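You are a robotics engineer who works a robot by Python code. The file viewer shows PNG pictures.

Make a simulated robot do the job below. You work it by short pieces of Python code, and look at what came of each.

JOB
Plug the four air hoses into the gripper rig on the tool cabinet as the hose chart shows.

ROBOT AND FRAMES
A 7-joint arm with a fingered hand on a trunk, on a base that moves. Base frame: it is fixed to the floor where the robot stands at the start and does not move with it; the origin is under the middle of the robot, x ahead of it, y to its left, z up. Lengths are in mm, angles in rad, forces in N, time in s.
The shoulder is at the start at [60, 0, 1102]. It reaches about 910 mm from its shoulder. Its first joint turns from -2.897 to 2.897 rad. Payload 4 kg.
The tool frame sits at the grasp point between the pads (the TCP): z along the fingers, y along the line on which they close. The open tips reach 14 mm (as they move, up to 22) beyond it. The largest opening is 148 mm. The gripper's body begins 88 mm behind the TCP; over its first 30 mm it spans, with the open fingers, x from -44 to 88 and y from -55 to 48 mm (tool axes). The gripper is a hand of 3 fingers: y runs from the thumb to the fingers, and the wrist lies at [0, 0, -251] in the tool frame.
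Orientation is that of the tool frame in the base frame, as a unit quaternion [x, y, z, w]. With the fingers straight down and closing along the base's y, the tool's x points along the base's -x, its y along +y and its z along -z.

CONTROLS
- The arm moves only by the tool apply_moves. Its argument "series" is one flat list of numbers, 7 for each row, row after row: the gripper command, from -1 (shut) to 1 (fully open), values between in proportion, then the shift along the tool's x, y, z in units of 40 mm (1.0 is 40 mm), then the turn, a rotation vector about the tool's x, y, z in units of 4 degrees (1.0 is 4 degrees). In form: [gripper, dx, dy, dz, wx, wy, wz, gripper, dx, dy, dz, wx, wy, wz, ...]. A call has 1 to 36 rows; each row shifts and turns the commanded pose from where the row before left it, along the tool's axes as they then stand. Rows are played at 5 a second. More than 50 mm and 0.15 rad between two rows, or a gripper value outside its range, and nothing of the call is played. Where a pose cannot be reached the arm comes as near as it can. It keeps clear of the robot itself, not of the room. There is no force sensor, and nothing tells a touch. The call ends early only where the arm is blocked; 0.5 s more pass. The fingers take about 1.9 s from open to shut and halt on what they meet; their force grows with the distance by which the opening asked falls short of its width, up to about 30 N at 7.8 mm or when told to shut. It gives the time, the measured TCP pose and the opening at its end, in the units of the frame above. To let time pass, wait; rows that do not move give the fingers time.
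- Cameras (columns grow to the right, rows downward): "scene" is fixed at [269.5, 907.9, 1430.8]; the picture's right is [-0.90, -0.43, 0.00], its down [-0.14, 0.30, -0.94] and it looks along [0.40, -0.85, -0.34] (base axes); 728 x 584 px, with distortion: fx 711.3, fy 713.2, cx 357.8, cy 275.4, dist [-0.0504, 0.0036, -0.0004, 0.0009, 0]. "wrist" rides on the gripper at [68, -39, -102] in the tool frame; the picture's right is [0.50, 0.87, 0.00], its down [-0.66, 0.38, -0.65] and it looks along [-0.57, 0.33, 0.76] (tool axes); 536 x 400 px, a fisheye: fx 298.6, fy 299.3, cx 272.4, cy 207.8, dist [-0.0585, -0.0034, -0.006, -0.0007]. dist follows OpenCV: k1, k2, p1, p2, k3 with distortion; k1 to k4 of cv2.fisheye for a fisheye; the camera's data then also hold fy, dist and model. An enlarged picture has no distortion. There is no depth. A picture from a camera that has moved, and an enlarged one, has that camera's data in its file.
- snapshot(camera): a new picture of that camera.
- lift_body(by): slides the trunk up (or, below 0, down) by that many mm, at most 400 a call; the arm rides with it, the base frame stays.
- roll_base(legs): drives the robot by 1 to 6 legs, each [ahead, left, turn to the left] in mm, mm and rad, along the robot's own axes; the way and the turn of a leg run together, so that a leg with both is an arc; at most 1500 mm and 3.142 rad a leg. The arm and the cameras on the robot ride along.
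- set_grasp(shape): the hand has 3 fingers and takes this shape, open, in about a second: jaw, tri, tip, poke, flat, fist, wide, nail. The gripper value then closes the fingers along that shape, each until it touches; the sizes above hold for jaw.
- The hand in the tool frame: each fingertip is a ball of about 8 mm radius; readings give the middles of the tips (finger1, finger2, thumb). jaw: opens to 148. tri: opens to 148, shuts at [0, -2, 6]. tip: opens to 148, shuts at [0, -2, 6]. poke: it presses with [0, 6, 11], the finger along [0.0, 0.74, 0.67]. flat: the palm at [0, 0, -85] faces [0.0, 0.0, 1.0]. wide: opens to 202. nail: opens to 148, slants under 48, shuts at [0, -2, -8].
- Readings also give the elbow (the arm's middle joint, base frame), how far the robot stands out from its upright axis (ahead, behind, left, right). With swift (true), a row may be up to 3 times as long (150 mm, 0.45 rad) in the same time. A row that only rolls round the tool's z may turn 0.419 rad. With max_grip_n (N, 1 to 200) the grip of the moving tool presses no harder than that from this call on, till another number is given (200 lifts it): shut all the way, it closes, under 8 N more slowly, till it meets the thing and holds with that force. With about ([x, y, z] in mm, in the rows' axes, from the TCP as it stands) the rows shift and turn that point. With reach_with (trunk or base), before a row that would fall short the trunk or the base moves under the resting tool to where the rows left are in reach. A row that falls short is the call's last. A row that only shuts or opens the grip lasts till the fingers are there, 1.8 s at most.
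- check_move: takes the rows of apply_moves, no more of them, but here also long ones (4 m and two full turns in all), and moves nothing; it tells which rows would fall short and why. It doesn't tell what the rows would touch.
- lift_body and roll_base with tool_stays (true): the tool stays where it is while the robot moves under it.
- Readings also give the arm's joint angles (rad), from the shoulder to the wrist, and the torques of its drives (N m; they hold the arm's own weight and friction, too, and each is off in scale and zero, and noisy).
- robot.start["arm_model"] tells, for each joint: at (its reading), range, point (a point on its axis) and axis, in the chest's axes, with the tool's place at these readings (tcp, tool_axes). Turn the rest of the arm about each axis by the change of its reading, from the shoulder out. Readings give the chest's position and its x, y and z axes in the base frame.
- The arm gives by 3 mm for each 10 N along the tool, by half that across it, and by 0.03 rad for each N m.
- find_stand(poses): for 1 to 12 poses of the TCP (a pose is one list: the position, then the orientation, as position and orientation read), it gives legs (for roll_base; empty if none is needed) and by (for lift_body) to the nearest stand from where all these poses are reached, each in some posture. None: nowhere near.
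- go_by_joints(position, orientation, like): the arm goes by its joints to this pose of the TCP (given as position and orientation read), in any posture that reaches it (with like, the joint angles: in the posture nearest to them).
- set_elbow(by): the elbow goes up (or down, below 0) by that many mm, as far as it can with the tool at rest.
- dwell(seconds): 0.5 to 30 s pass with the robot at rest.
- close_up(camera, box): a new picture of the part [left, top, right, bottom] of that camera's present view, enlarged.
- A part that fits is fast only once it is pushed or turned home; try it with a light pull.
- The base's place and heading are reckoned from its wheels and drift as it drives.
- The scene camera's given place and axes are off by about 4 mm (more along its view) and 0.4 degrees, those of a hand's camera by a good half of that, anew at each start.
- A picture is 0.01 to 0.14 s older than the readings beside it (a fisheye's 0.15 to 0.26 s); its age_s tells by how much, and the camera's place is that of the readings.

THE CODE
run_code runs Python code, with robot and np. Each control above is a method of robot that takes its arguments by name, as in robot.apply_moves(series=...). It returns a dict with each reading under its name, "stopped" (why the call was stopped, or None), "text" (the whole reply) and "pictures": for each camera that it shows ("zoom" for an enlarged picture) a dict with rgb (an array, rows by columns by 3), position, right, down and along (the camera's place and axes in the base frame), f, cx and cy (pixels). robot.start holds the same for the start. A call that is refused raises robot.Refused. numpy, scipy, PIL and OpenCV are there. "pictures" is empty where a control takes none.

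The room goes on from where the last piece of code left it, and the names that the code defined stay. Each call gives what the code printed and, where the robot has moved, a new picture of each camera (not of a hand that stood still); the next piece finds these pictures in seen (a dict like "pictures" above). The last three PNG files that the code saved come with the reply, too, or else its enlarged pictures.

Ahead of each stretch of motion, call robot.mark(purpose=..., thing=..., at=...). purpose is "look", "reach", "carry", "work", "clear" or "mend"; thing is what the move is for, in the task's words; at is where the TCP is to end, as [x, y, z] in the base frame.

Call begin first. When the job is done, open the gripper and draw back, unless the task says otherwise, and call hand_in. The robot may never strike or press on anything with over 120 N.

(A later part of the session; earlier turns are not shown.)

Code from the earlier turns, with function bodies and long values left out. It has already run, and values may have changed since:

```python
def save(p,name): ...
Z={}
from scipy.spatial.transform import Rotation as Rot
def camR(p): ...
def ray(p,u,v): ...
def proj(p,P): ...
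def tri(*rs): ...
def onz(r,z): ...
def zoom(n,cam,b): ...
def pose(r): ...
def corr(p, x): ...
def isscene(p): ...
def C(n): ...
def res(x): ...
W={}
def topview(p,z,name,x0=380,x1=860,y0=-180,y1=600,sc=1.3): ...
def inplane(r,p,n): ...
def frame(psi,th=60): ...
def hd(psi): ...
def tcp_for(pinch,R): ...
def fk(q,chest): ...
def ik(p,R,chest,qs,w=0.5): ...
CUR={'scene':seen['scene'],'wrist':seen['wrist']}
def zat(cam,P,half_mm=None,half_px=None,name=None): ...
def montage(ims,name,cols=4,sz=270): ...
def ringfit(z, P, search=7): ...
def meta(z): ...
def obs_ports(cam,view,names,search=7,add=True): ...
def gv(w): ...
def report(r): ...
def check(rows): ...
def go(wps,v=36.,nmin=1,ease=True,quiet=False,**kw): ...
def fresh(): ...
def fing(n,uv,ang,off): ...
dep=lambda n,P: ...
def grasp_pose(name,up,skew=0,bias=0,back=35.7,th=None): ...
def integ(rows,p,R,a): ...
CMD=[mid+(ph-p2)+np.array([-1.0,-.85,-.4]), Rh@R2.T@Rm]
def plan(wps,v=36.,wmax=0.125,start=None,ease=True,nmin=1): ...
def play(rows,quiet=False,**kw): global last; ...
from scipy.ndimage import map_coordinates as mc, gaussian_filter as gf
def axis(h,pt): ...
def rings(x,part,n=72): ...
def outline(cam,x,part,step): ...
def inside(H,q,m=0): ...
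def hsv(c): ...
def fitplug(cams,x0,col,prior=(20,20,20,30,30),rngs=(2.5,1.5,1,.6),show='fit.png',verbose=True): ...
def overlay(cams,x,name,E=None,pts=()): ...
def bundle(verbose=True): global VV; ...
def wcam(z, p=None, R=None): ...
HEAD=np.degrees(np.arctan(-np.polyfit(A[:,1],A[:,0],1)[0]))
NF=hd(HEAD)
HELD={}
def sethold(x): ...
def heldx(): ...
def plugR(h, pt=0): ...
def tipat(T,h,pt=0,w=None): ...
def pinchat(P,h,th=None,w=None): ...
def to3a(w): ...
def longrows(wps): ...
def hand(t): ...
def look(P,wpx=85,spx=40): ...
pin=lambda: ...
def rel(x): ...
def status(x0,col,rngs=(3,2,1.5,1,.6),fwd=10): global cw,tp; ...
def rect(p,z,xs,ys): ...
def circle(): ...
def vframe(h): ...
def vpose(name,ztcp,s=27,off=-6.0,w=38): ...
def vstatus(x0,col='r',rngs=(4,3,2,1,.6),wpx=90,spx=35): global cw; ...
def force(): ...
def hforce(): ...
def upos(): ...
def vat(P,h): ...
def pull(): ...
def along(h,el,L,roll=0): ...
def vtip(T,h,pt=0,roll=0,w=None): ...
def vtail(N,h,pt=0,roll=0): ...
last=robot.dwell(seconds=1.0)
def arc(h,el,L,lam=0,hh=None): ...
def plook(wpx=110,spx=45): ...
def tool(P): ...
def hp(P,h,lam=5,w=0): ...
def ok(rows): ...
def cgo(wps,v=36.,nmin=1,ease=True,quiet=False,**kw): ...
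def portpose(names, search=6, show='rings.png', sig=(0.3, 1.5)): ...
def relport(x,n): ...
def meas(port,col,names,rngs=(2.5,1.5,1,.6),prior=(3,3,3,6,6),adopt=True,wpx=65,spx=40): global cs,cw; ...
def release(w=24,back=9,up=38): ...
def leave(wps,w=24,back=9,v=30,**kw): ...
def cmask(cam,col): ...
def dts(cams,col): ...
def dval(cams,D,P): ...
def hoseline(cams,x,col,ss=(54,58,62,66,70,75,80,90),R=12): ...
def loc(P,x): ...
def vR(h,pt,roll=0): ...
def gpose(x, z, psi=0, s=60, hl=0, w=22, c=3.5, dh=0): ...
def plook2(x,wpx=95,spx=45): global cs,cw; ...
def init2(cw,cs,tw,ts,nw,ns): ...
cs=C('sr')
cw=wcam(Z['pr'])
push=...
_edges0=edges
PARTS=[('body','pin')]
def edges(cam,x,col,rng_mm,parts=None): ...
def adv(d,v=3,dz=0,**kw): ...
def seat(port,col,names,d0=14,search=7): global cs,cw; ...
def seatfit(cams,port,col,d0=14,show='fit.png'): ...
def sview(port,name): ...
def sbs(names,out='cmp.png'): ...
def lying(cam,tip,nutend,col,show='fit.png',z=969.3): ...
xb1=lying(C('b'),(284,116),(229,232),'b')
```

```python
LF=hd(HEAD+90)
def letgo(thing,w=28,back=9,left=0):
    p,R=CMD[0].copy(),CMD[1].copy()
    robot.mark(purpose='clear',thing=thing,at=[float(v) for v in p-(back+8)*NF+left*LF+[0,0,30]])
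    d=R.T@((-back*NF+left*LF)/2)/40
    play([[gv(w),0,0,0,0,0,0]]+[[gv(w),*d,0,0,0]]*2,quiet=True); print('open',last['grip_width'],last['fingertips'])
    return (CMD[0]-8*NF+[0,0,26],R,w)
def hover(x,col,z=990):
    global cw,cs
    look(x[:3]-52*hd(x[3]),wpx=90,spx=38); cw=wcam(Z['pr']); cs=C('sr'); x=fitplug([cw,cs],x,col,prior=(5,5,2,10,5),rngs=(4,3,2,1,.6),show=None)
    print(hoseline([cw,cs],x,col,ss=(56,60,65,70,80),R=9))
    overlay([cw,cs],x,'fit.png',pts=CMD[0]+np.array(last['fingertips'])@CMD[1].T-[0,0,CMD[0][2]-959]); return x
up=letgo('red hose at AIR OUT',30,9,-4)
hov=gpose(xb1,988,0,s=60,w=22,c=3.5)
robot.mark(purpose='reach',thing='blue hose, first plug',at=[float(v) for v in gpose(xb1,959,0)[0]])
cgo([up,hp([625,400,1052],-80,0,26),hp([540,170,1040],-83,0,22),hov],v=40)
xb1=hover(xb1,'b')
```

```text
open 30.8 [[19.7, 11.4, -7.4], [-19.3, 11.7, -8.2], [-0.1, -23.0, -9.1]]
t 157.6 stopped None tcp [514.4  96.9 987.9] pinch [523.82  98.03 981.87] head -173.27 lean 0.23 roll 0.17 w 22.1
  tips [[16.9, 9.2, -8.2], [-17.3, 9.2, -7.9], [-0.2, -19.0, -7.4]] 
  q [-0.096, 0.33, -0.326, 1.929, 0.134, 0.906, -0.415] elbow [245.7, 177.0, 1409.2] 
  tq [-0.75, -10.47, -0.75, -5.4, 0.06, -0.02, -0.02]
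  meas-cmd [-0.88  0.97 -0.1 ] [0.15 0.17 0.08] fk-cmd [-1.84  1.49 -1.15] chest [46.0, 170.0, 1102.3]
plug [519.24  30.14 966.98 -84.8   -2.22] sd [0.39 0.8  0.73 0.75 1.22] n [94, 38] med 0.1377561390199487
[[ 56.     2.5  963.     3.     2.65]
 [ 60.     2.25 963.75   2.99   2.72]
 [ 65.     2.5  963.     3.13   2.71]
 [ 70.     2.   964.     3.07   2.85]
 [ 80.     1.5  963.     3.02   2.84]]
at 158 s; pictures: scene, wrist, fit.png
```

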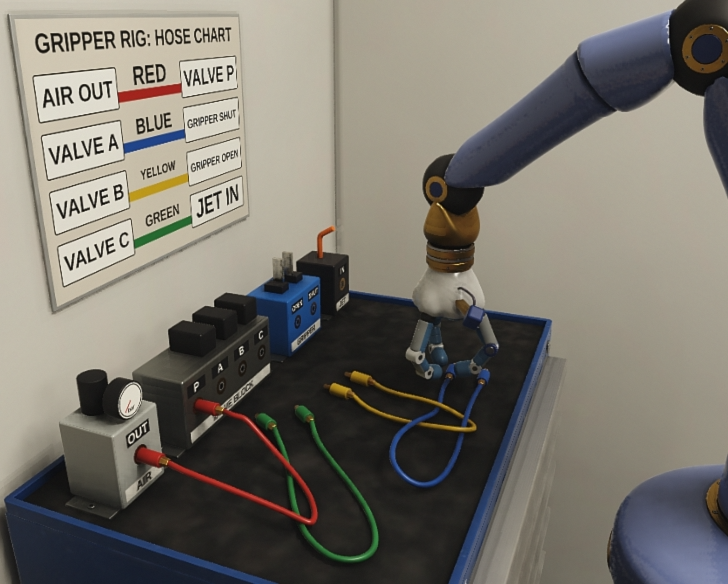

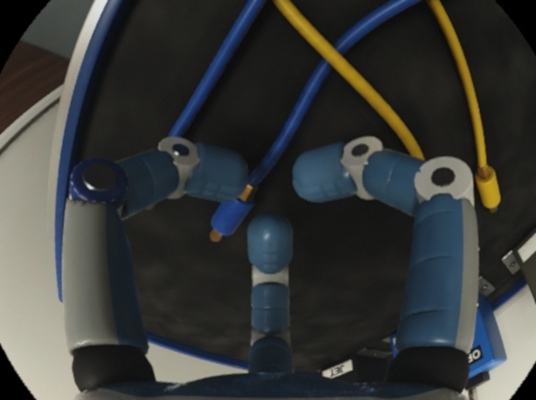

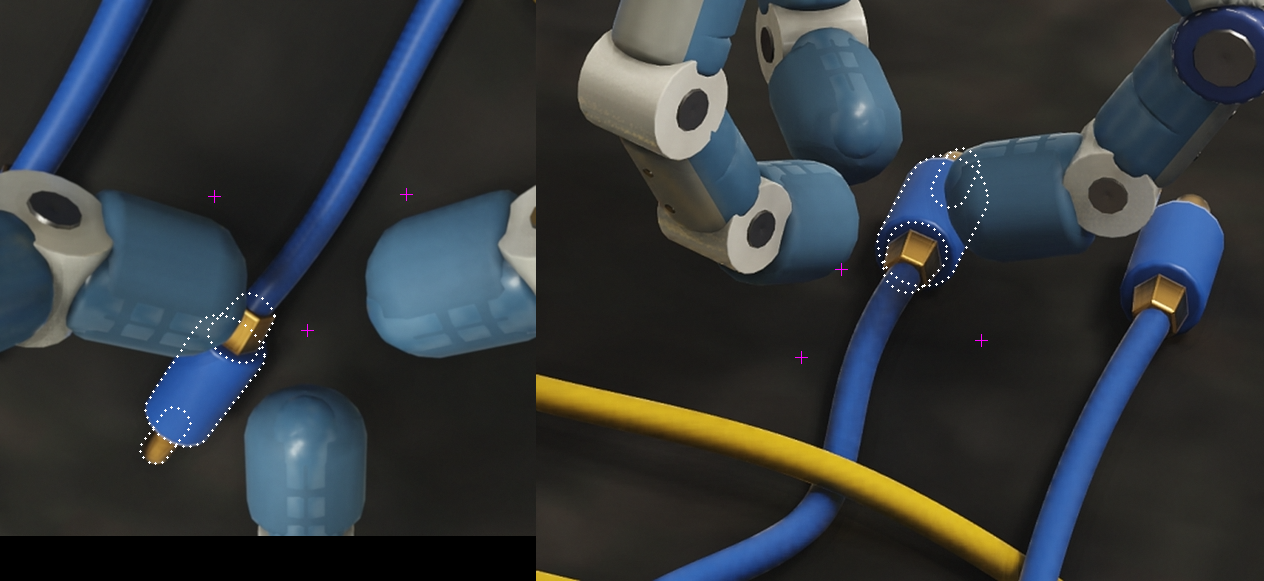

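```python
p,R=pose(last); pf=fk(np.array(last['joint angles']),np.array([46,171,1102.]))[0]; CMD[0]=0.4*CMD[0]+0.6*((p+pf)/2); cw=wcam(Z['pr'])
x=fitplug([cw],np.r_[xb1[:2]+[-1,2],969.3,xb1[3],-2],'b',prior=(5,5,1,10,2),rngs=(4,3,2,1,.6),show=None)
x2=fitplug([cw,cs],x,'b',prior=(5,5,1,10,2),rngs=(3,2,1,.6),show=None)
def hosewrist(cam,x,col,ss=(56,60,65,70,80),R=9,zs=None):
    D=dts([cam],col); out=[]
    for s in ss:
        z=x[2]+1.2-0.06*(s-50) if zs is None else zs; g=np.arange(-R,R+.1,.2); P=np.r_[x[:2],z]-s*hd(x[3])+g[:,None]*hd(x[3]+90); v=dval([cam],D,P)[0]; k=np.argmax(v); out.append((s,g[k],z,v[k]))
    return np.array(out)
print(hosewrist(cw,x,'b')); print(hosewrist(cs,x,'b'))
overlay([cw,cs],x,'fit.png')
```

```text
plug [517.73  33.52 969.03 -83.79  -2.81] sd [0.42 1.14 1.07 0.74 1.09] n [93] med 0.05179002590772751
plug [517.77  33.24 968.64 -84.01  -3.31] sd [0.39 0.9  0.89 0.77 0.93] n [92, 24] med 0.07534321104000459
[[ 56.     1.4  969.87   2.87]
 [ 60.     1.8  969.63   2.88]
 [ 65.     2.   969.33   2.92]
 [ 70.     2.   969.03   2.94]
 [ 80.     1.6  968.43   2.92]]
[[ 56.     2.6  969.87   2.07]
 [ 60.     2.6  969.63   2.51]
 [ 65.     2.6  969.33   2.67]
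 [ 70.     2.8  969.03   2.72]
 [ 80.     2.8  968.43   2.88]]
at 158 s; pictures: fit.png
```

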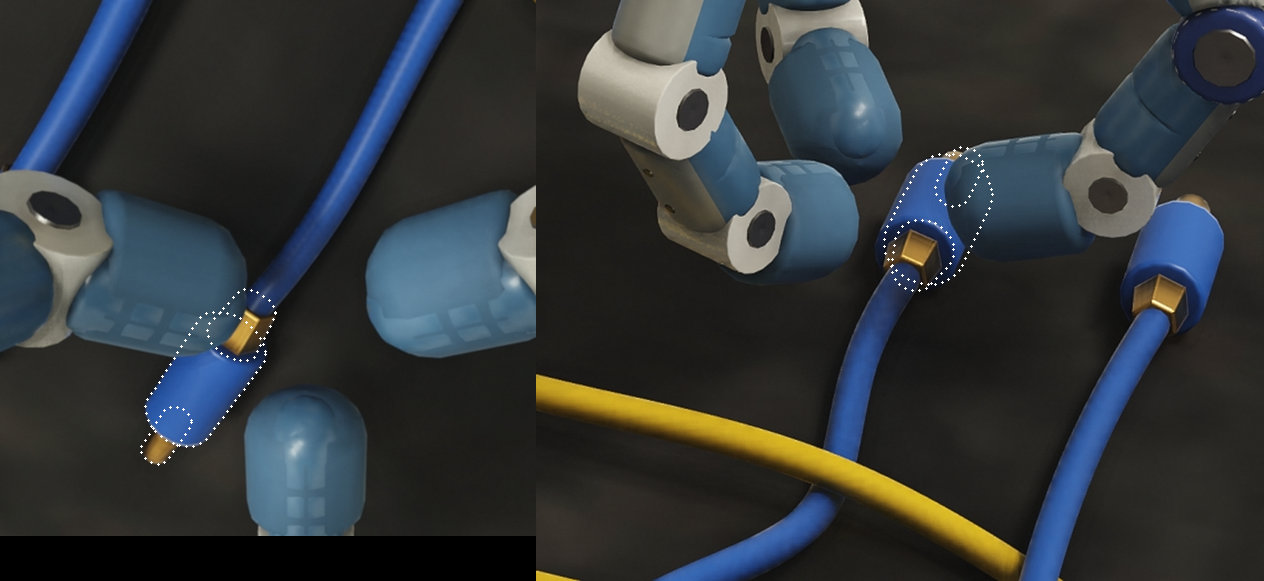

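```python
xb1=x2
def grip(x,psi,hl,z=958.5,s=61,w=22,c=3.5,dh=0,via=974):
    g=gpose(x,z,psi,s=s,hl=hl,c=c,w=w,dh=dh)
    cgo([gpose(x,via,psi,s=s,hl=hl,c=c,w=w,dh=dh),g],v=12,quiet=True); print('down',last['position'],last['fingertips'],last['joint torques'])
    play([[-1,0,0,0,0,0,0]]*2,max_grip_n=12,quiet=True); print('12 N',last['grip_width'],last['fingertips'])
    play([[-1,0,0,0,0,0,0]]*2,max_grip_n=25,quiet=True); print('25 N',last['grip_width'],last['fingertips'],last['position'])
def held(x,col,prior=(4,4,2,12,8),wpx=95,spx=38):
    global cw,cs
    look(x[:3]-45*hd(x[3]),wpx=wpx,spx=spx); cw=wcam(Z['pr']); cs=C('sr'); x=fitplug([cw,cs],x,col,prior=prior,rngs=(6,5,4,3,2,1,.6)); rel(x); return x
grip(xb1,0,2.0); x=held(xb1,'b')
```

```text
down [515.8, 95.1, 959.4] [[16.9, 9.2, -8.2], [-17.3, 9.2, -7.9], [-0.2, -19.0, -7.4]] [0.79, -8.96, -0.97, -3.91, -0.2, -0.41, -0.03]
12 N 7.1 [[11.7, 6.0, -7.6], [-10.0, 5.9, -7.0], [0.3, -11.5, -6.4]]
25 N 5.9 [[11.1, 6.2, -8.0], [-9.2, 6.2, -8.4], [-0.3, -9.9, -9.2]] [517.7, 96.0, 959.1]
plug [521.48  33.74 967.29 -81.62  -3.17] sd [0.43 0.87 0.69 0.55 0.91] n [92, 15] med 0.05676175793334943
  s 71.4 dist 11.9 left 10.9 up -4.7
  s 51.2 dist 10.6 left 10.1 up -3.2
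  s 60.8 dist 6.3 left -5.6 up -2.9
at 160 s; pictures: scene, wrist, fit.png
```

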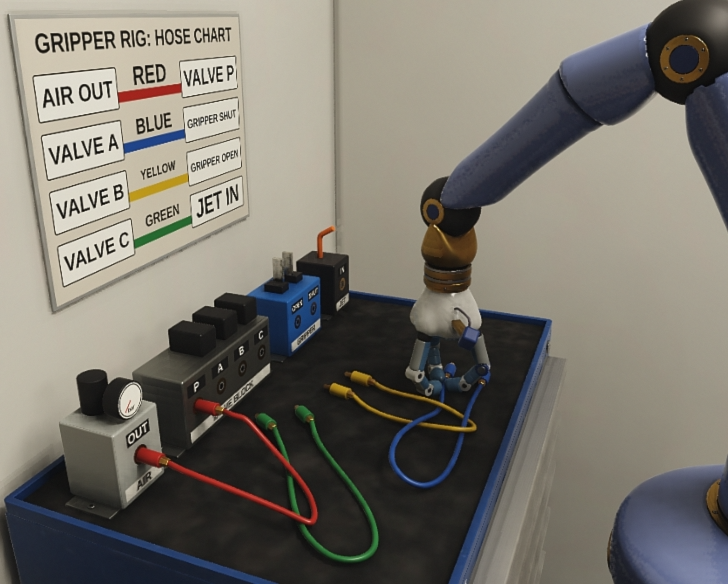

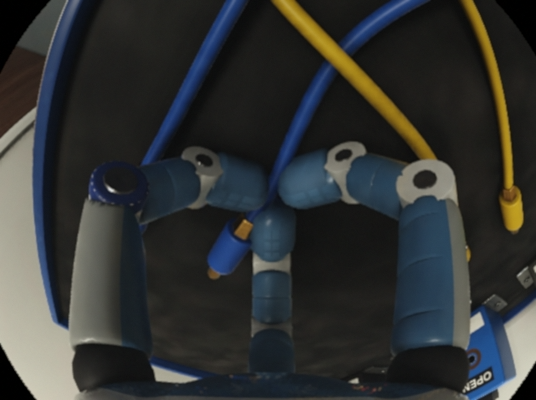

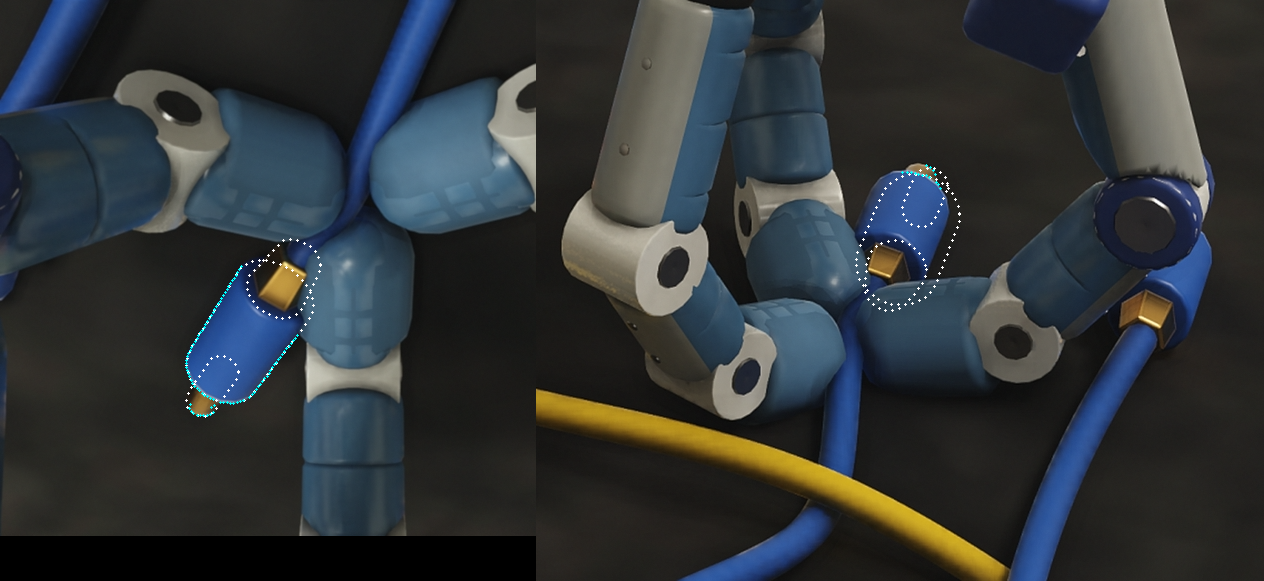

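```python
sethold(x)
pre=vtip(W['SHUT']-25*NF,HEAD,0,0,0); print(pre)
robot.mark(purpose='carry',thing='blue hose to GRIPPER SHUT',at=[float(v) for v in pre[0]])
cgo([(CMD[0]+[1,-6,13],CMD[1],0),hp([542,48,980],-55,-2),hp([600,24,990],-15,-3),pre],v=22,max_grip_n=30)
def prelook(port):
    global cw,cs
    look(W[port]-45*NF,wpx=75,spx=36); cw=wcam(Z['pr']); cs=C('sr'); overlay([cw,cs],heldx(),'fit.png',pts=[W[port]])
prelook('SHUT'); print(pull())
```

```text
held tip [-60.89  -1.76  -8.79] axis [-1.    0.04  0.06]
(array([662.28,  26.92, 999.88]), array([[-1.  , -0.01,  0.06],
       [-0.01,  1.  ,  0.  ],
       [-0.06,  0.  , -1.  ]]), 0)
t 164.1 stopped None tcp [662.7  27.2 997.7] pinch [662.98  36.72 991.75] head -89.66 lean 3.22 roll -3.21 w 4.1
  tips [[10.5, 6.1, -8.1], [-9.2, 6.2, -8.4], [0.4, -8.4, -8.7]] 
  q [0.246, 0.709, -0.024, 1.236, 0.037, 1.143, -1.855] elbow [345.0, 112.2, 1334.2] 
  tq [0.31, -17.12, 0.19, -6.03, 0.06, -0.06, 0.03]
  meas-cmd [ 0.42  0.28 -2.18] [ 0.09 -0.04 -0.34] fk-cmd [ 0.32  0.5  -0.45] chest [46.7, 170.8, 1102.6]
[ 0.19 -0.13]
at 165 s; pictures: scene, wrist, fit.png
```

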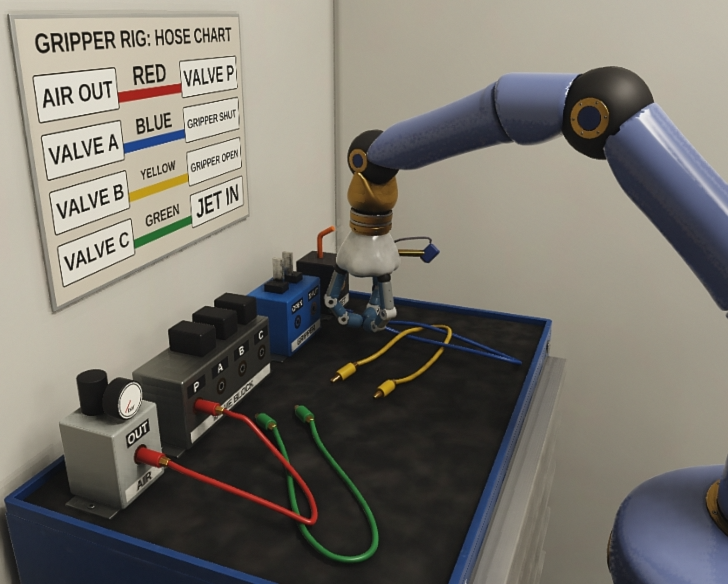

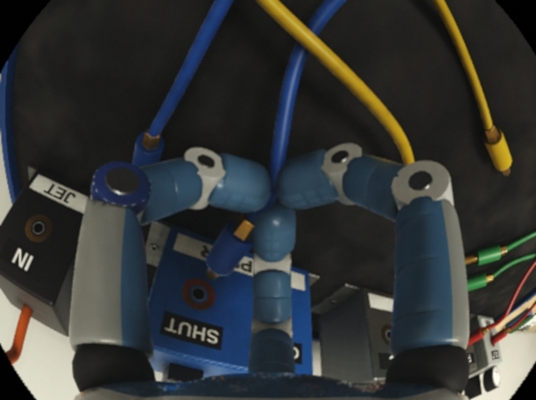

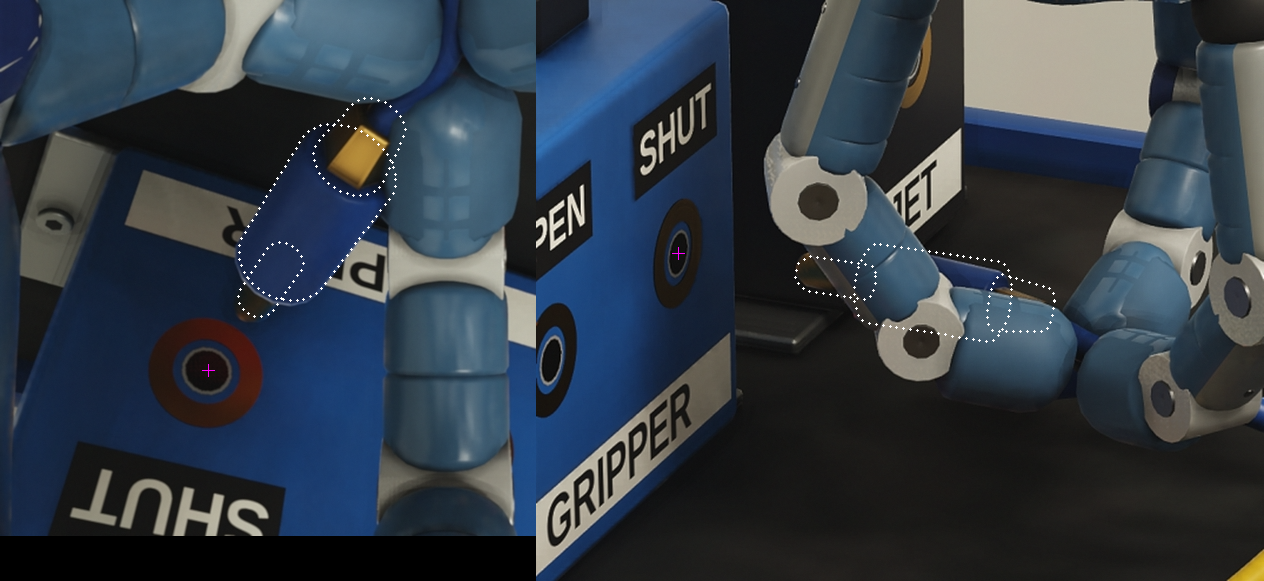

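```python
topview(C(CUR['scene']),966,'top.png'); zoom('a','scene',[315,270,535,446]); topview(wcam(CUR['wrist']),968,'topw.png')
```

```text
at 165 s; pictures: top.png, a.png, topw.png
```

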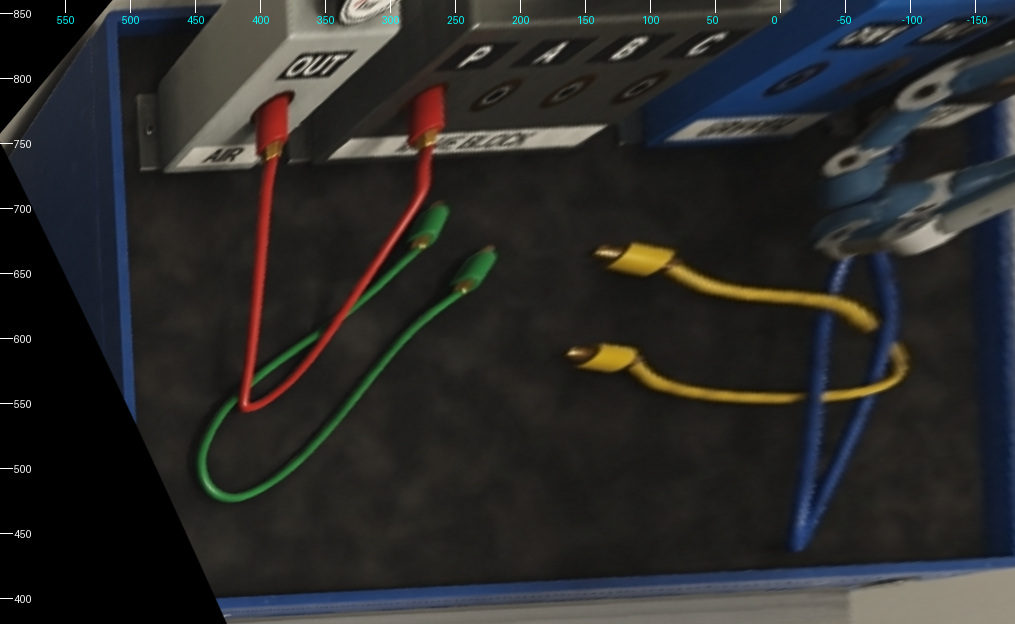

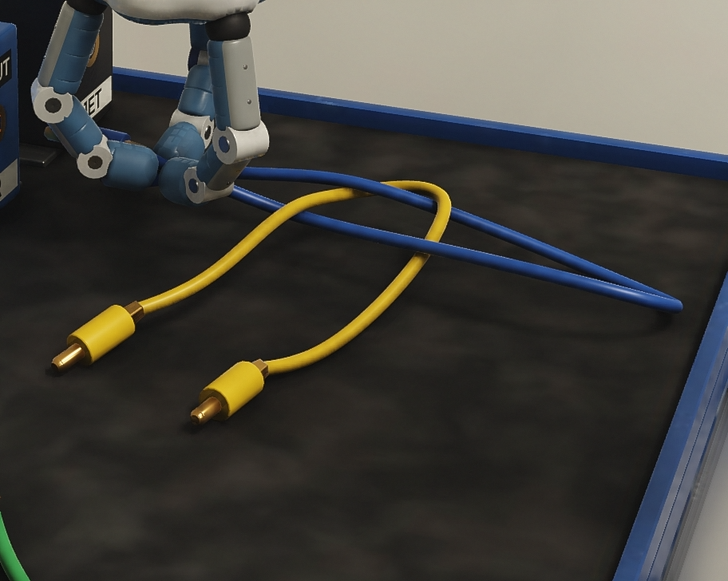

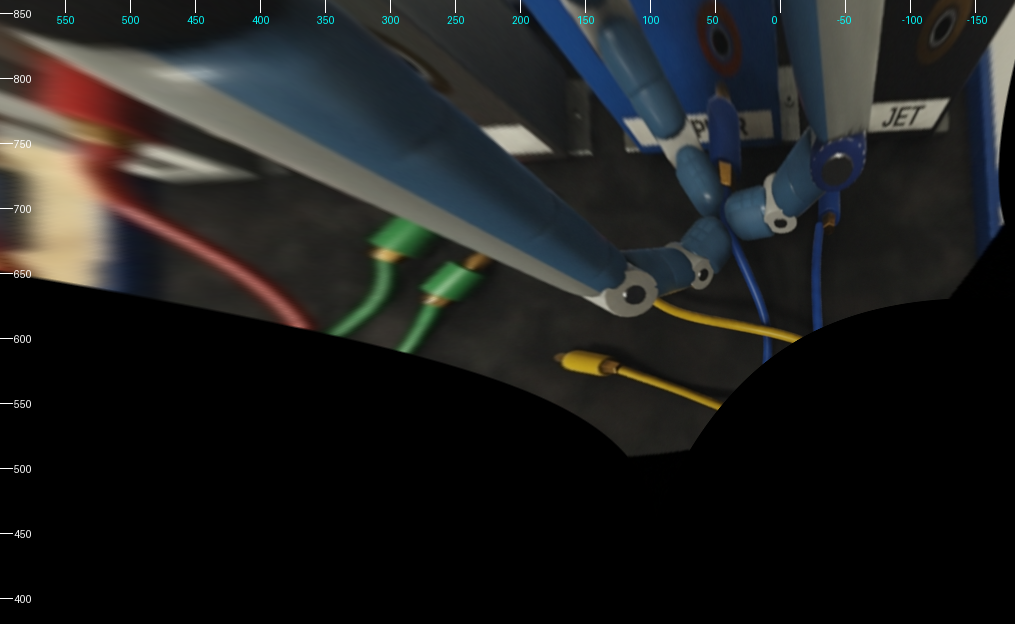

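```python
pp,RR=portpose(['SHUT','IN'],sig=(0.25,1.5),show=None); x0=heldx(); CMD[0],CMD[1]=pp,RR
cw=wcam(Z['pr']); x=fitplug([cw,cs],heldx(),'b',prior=(4,4,4,8,8),rngs=(3,2,1,.6)); print(relport(x,'SHUT')); rel(x)
```

```text
SHUT off mm [-0.98  0.27] r 4.22 sc 8.4
IN off mm [-2.68  0.19] r 4.2 sc 10.0
pose corr [ 0.07  0.03  0.03  0.25  0.88 -0.64] res [-0.   0.1  0.1 -0. ]
plug [ 722.62   25.8  1013.11    1.2     3.24] sd [0.21 0.27 0.26 0.55 0.6 ] n [49, 22] med 0.059671629268953336
[-24.99  -0.06   1.1   -1.87   3.24]
  s 71.2 dist 9.7 left 9.4 up -2.3
  s 51.5 dist 9.6 left 9.4 up -2.0
  s 61.2 dist 5.5 left -5.2 up -1.8
at 165 s; pictures: fit.png
```

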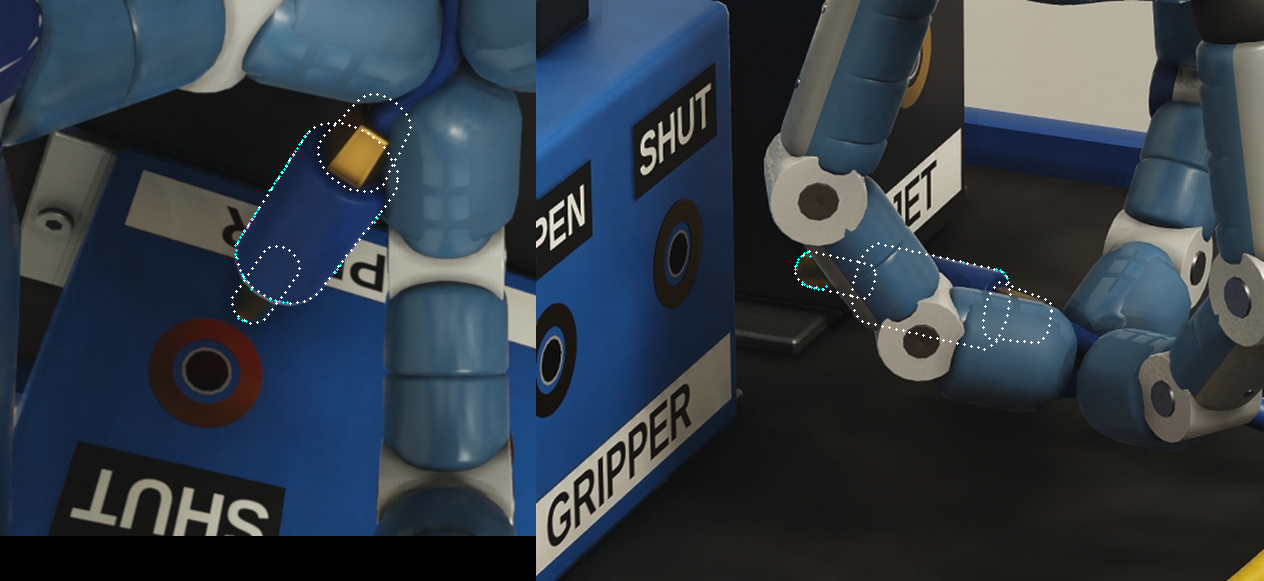

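```python
sethold(x)
def _edges_b(cam,x,col,rng_mm,parts=('body','pin')):
    # as _edges0, but a same-hued background is allowed
    sc=cam['f']/((x[:3]-cam['position'])@cam['along']); im=gf(np.asarray(cam['rgb']).astype(np.float32),(1,1,0)); Hh,Ww=im.shape[:2]; out=[]
    hb=outline(cam,x,'body',5)[5]; hn=outline(cam,x,'nut',5)[5]
    for part in parts:
        q,nn,i0,i1,t,H=outline(cam,x,part,sc*0.7)
        ok_=~inside(hb,q,sc*.8) if part=='pin' else ~inside(hn,q,sc*1.0)
        ss=np.arange(-rng_mm*sc-2,rng_mm*sc+2.01,0.5)
        for j in np.where(ok_)[0]:
            pts=q[j]+ss[:,None]*nn[j]
            if pts.min()<4 or pts[:,0].max()>Ww-5 or pts[:,1].max()>Hh-5: continue
            samp=lambda P:np.column_stack([mc(im[...,c],[P[:,1],P[:,0]],order=1,mode='nearest') for c in range(3)])
            g=np.linalg.norm(samp(pts+nn[j])-samp(pts-nn[j]),axis=1); dd=max(3,.45*sc)
            hi,si,vi=hsv(samp(pts-dd*nn[j])); ho,so,vo=hsv(samp(pts+dd*nn[j]))
            if part=='body': good=(np.abs(hi-222)<12)&(si>.45)&(vi>.13)&~((np.abs(ho-206)<7)&(so>.25)&(so<.72)&(vo>.2))
            else: good=((np.abs(hi-30)<40)|(si<.35))&(vi<.75)&(np.abs(ho-215)<15)&(so>.6)
            if not good.any(): continue
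            k=np.argmax(g*good)
            if g[k]<5 or k in (0,len(ss)-1) or g[k]<g[k-1]-.3 or g[k]<g[k+1]-.3: continue
            out.append((part,i0[j],i1[j],t[j],pts[k],nn[j],sc))
    return out
BLUEBG=[True]
def edges(cam,x,col,rng_mm,parts=None): return (_edges_b if (col=='b' and BLUEBG[0] and not isscene(cam)) else _edges0)(cam,x,col,rng_mm,parts=PARTS[0])
x=fitplug([cw,cs],x,'b',prior=(4,4,4,8,8),rngs=(1.5,1,.6),show='fit2.png'); print(relport(x,'SHUT')); sethold(x)
cgo([vtip(W['SHUT']-4*NF,HEAD+2,2,0,0)],v=12,nmin=4,quiet=True); print(last['fingertips'],pull())
x=meas('SHUT','b',['IN'],rngs=(1.5,1,.6),spx=32)
```

```text
held tip [-60.74  -2.7  -10.57] axis [-1.    0.01 -0.  ]
plug [ 723.27   26.12 1012.61    1.95    1.72] sd [0.52 0.33 0.68 0.72 1.64] n [92, 3] med 0.10019716561531253
[-24.33   0.23   0.61  -1.12   1.72]
held tip [-61.36  -2.39 -10.04] axis [-1.    0.02  0.02]
[[10.5, 6.1, -8.1], [-9.2, 6.2, -8.4], [0.4, -8.4, -8.7]] [0.22 0.29]
IN off mm [0.14 0.17] r 4.27 sc 12.4
pose corr [ 0.    0.   -0.01 -0.06 -0.08 -0.03] res [-0. -0.]
plug [ 743.01   25.39 1013.28    2.92    4.69] sd [0.44 0.39 0.73 0.72 1.34] n [85, 14] med 0.07177973894214568
rel port (fwd,left,up,yaw,pitch) [-4.65 -1.56  1.27 -0.15  4.69]
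  s 71.5 dist 9.0 left 8.8 up -1.7
  s 51.8 dist 9.4 left 9.2 up -1.8
  s 61.2 dist 5.7 left -5.5 up -1.3
at 166 s; pictures: scene, wrist, fit2.png, fit.png
```

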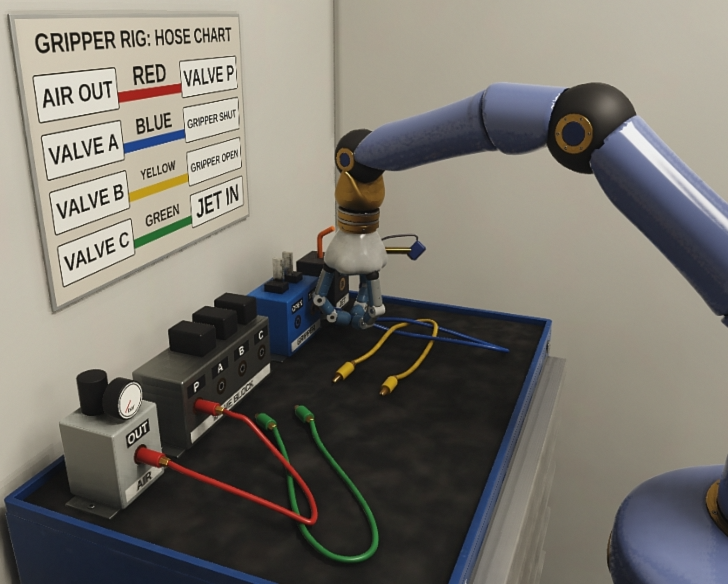

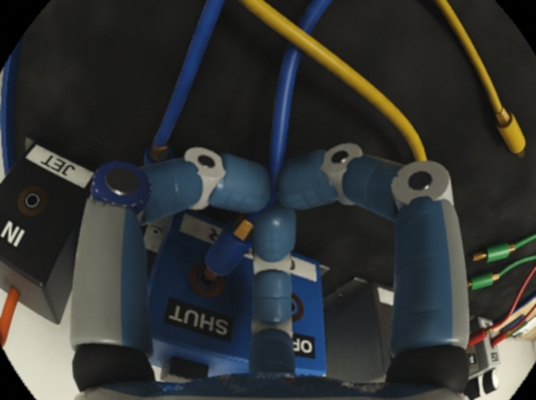

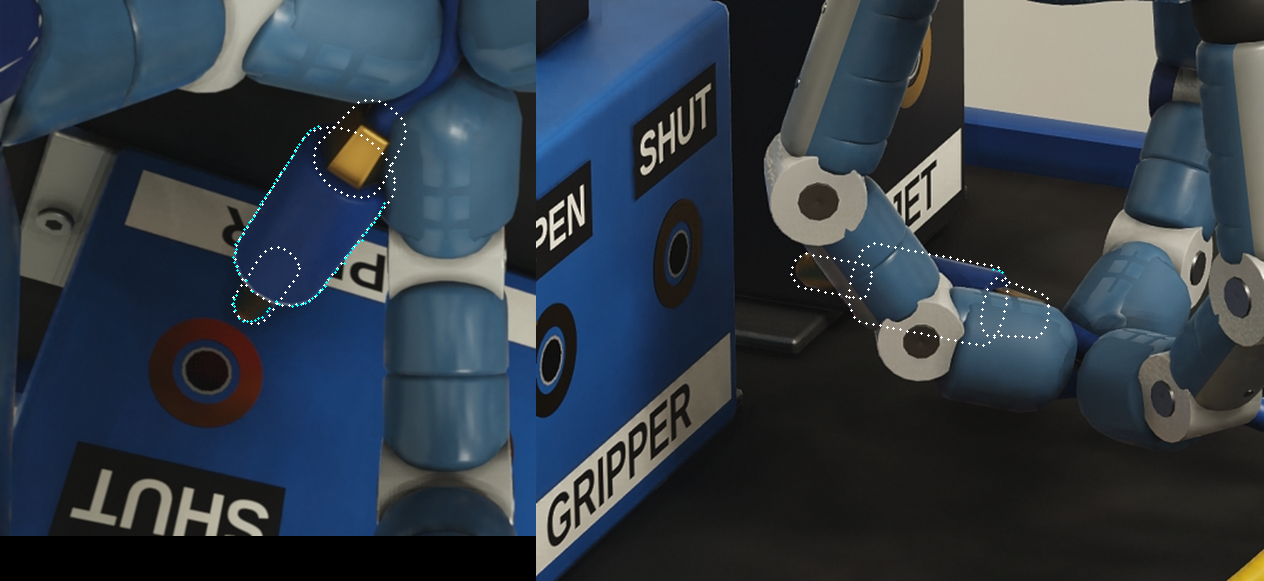

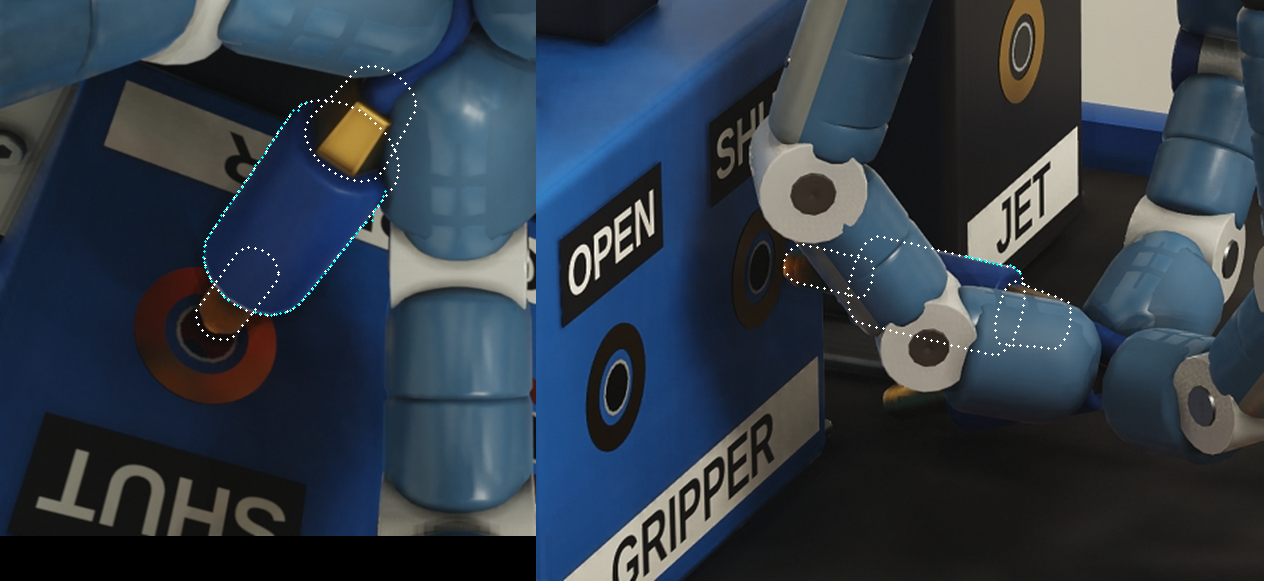

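```python
zw=zat('wrist',x[:3],half_px=22,name='tw'); zs=zat('scene',x[:3],half_px=12,name='ts'); overlay([wcam(zw),C(zs)],x,'fit.png',pts=[W['SHUT']])
```

```text
at 166 s; pictures: fit.png
```

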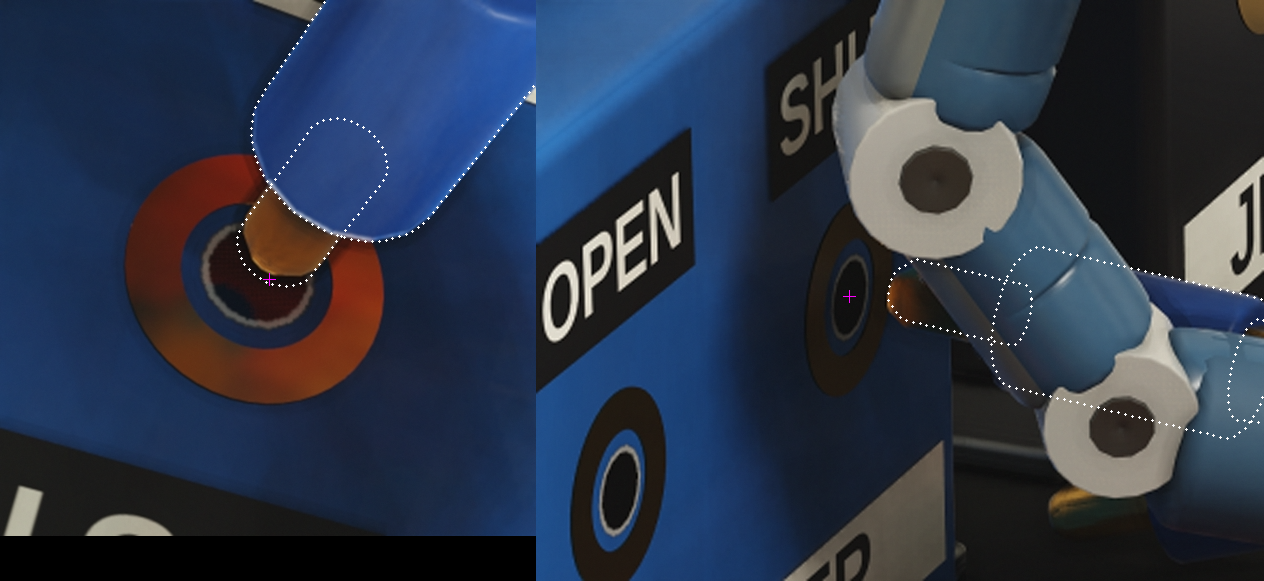

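```python
c1=wcam(zw); c2=C(zs); Q=x[:3]-1.6*axis(x[3],x[4]); print(proj(c1,Q),proj(c2,Q),proj(c1,W['SHUT']),proj(c2,W['SHUT']))
dw=np.array([258,275.])-proj(c1,W['SHUT']); ds=np.array([314,298.])-proj(c2,W['SHUT'])
Qn,e=tri(ray(c1,*(proj(c1,Q)+[2.5,-8]-dw)),ray(c2,*(proj(c2,Q)+[0,7]-ds))); print(e,relport(np.r_[Qn+1.6*NF,x[3:]],'SHUT'))
```

```text
[277.81 248.  ] [373.5  289.15] [269.05 278.73] [312.96 296.31]
[0.13, 0.13] [-4.96 -0.72  0.79 -0.15  4.69]
at 166 s; pictures: none, as the robot has not moved
```

```python
x=np.r_[Qn+1.6*NF,HEAD+0.3,3.8]; sethold(x); F0=pull()
def ipose(port,d,yaw=0,pt=0,eyaw=0,elean=0,dz=0,sq=55):
    p,R,w=vtip(W[port]+d*NF,HEAD+yaw,pt,0,0)
    if eyaw or elean or dz:
        Q=W[port]+(d-sq)*NF+[0,0,0]; Q=p+R@(HELD['t']-sq*HELD['a'])
        E=Rot.from_rotvec([0,0,np.radians(eyaw)]).as_matrix()@Rot.from_rotvec(-LF*np.radians(elean)).as_matrix()
        p=Q+E@(p-Q)+[0,0,dz]; R=E@R
    return (p,R,0)
robot.mark(purpose='work',thing='blue hose into GRIPPER SHUT',at=[float(v) for v in ipose('SHUT',14,1,2,9,6)[0]])
cgo([ipose('SHUT',-1,1,2),ipose('SHUT',5,1,2),ipose('SHUT',13,1,2,9,6,-1)],v=3.5,quiet=True); print(push(),pull()-F0,last['fingertips'])
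def slook(port,col,d0=12):
    global cw,cs
    look(W[port]-25*NF,wpx=65,spx=24); cw=wcam(Z['pr']); cs=C('sr'); y,x=seatfit([cs],port,col,d0=d0,show=None); overlay([cw,cs],x,'fit.png'); return y,x
y,x=slook('SHUT','b',10)
```

```text
held tip [-60.5   -3.01 -10.92] axis [-1.   -0.01 -0.01]
9.7 [9.5  2.43] [[8.6, 5.8, -8.6], [-7.2, 5.9, -9.1], [0.4, -8.4, -8.7]]
SHUT depth 8.01 yaw 0.0 pitch 0.2 off -0.00 0.00 n [17] med 0.03
at 168 s; pictures: scene, wrist, fit.png
```

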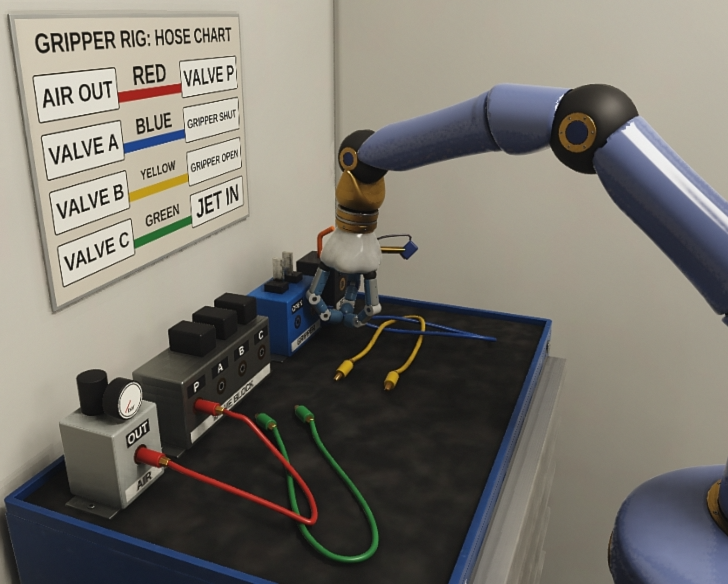

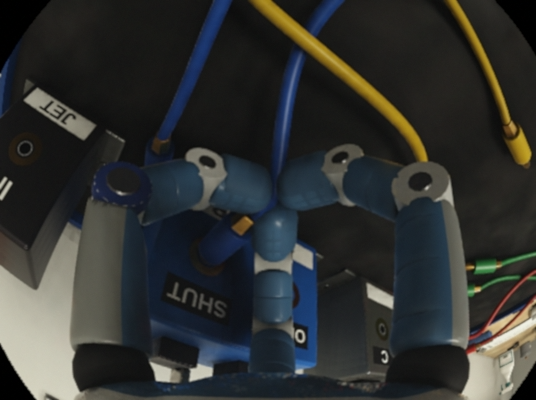

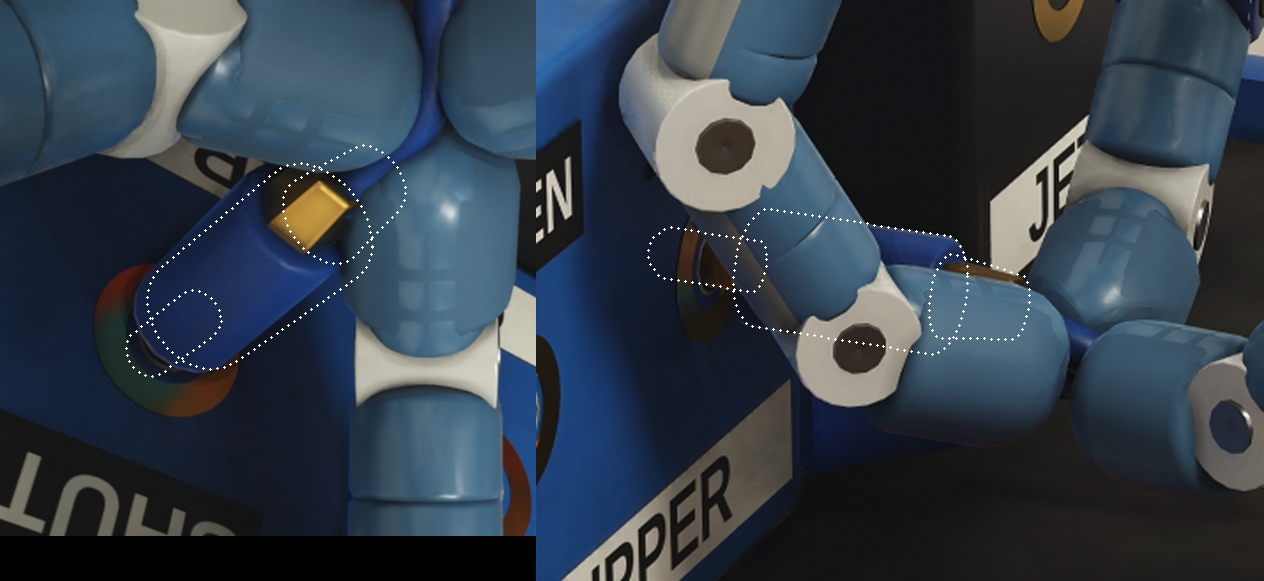

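```python
cgo([ipose('SHUT',18,1,2,10,9,-1)],v=3,nmin=2,quiet=True); f=push(); print(f,last['fingertips'])
if f<17: f=adv(4)
y,x=slook('SHUT','b',13); sview('SHUT','s0')
```

```text
16.1 [[8.6, 5.8, -8.6], [-7.0, 7.5, -9.4], [0.0, -7.9, -9.6]]
adv 4 F 14.3 [13.9  4.7] [[8.6, 5.8, -8.6], [-7.0, 7.5, -9.4], [0.0, -7.9, -9.6]] None
SHUT depth 13.57 yaw -0.1 pitch 0.1 off 0.00 -0.00 n [14] med 0.03
at 170 s; pictures: scene, wrist, fit.png
```

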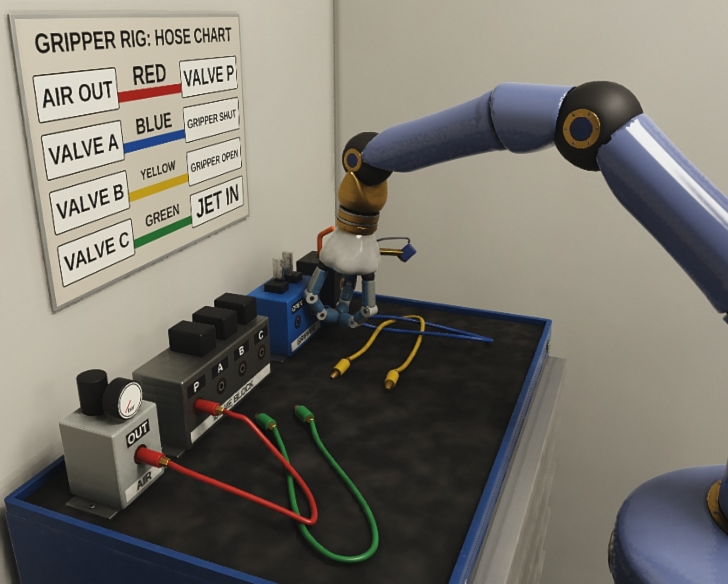

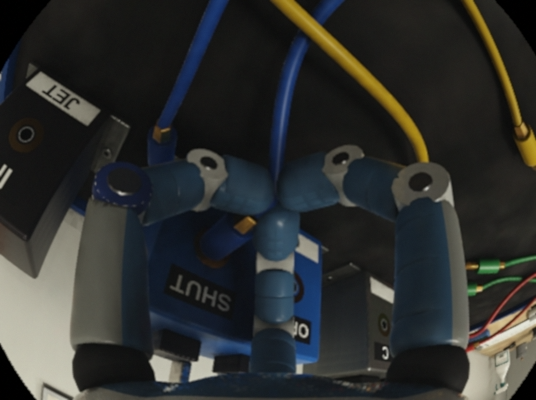

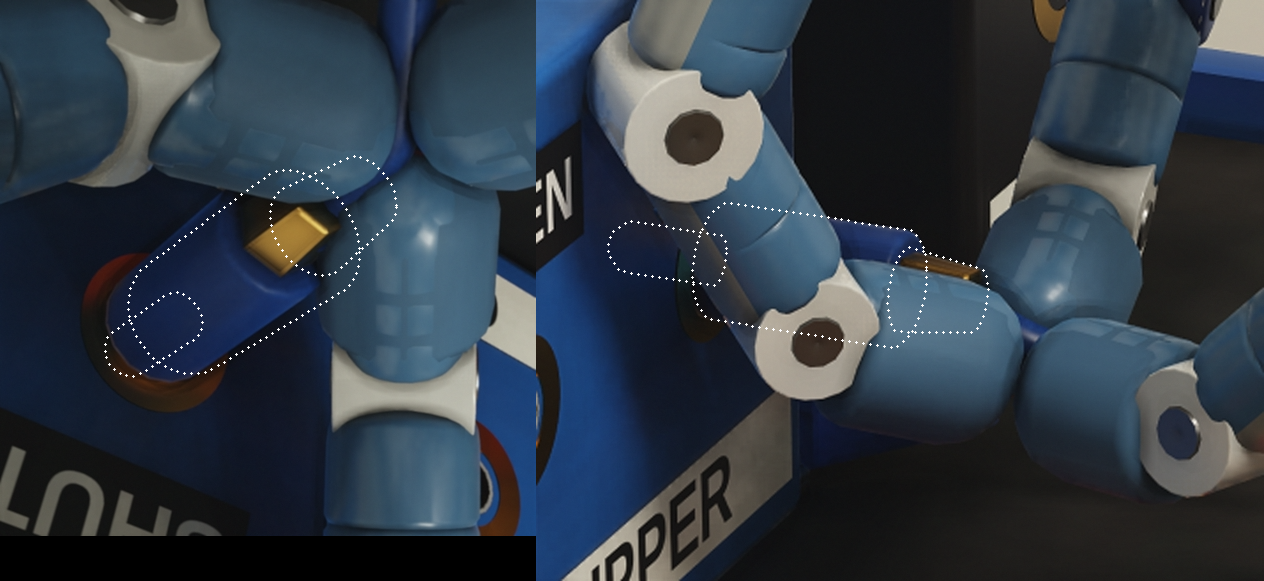

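```python
f=adv(3); sview('SHUT','s1'); seatfit([C('s1')],'SHUT','b',show=None)
f=adv(-(f+8)/1.8,v=5); sview('SHUT','s2'); seatfit([C('s2')],'SHUT','b',show=None); sbs(['s1','s2'])
```

```text
adv 3 F 20.3 [19.5  7.3] [[9.2, 7.4, -8.3], [-7.0, 7.5, -9.4], [0.5, -6.7, -10.4]] None
SHUT depth 13.74 yaw 0.2 pitch -0.4 off -0.00 0.01 n [16] med 0.04
adv -15.722222222222221 F -7.2 [-7.1 -1.7] [[9.4, 5.6, -8.9], [-6.8, 6.4, -8.4], [-0.6, -7.6, -9.5]] None
SHUT depth 13.79 yaw -0.4 pitch 0.9 off 0.00 -0.01 n [7] med 0.03
at 172 s; pictures: scene, wrist, cmp.png
```

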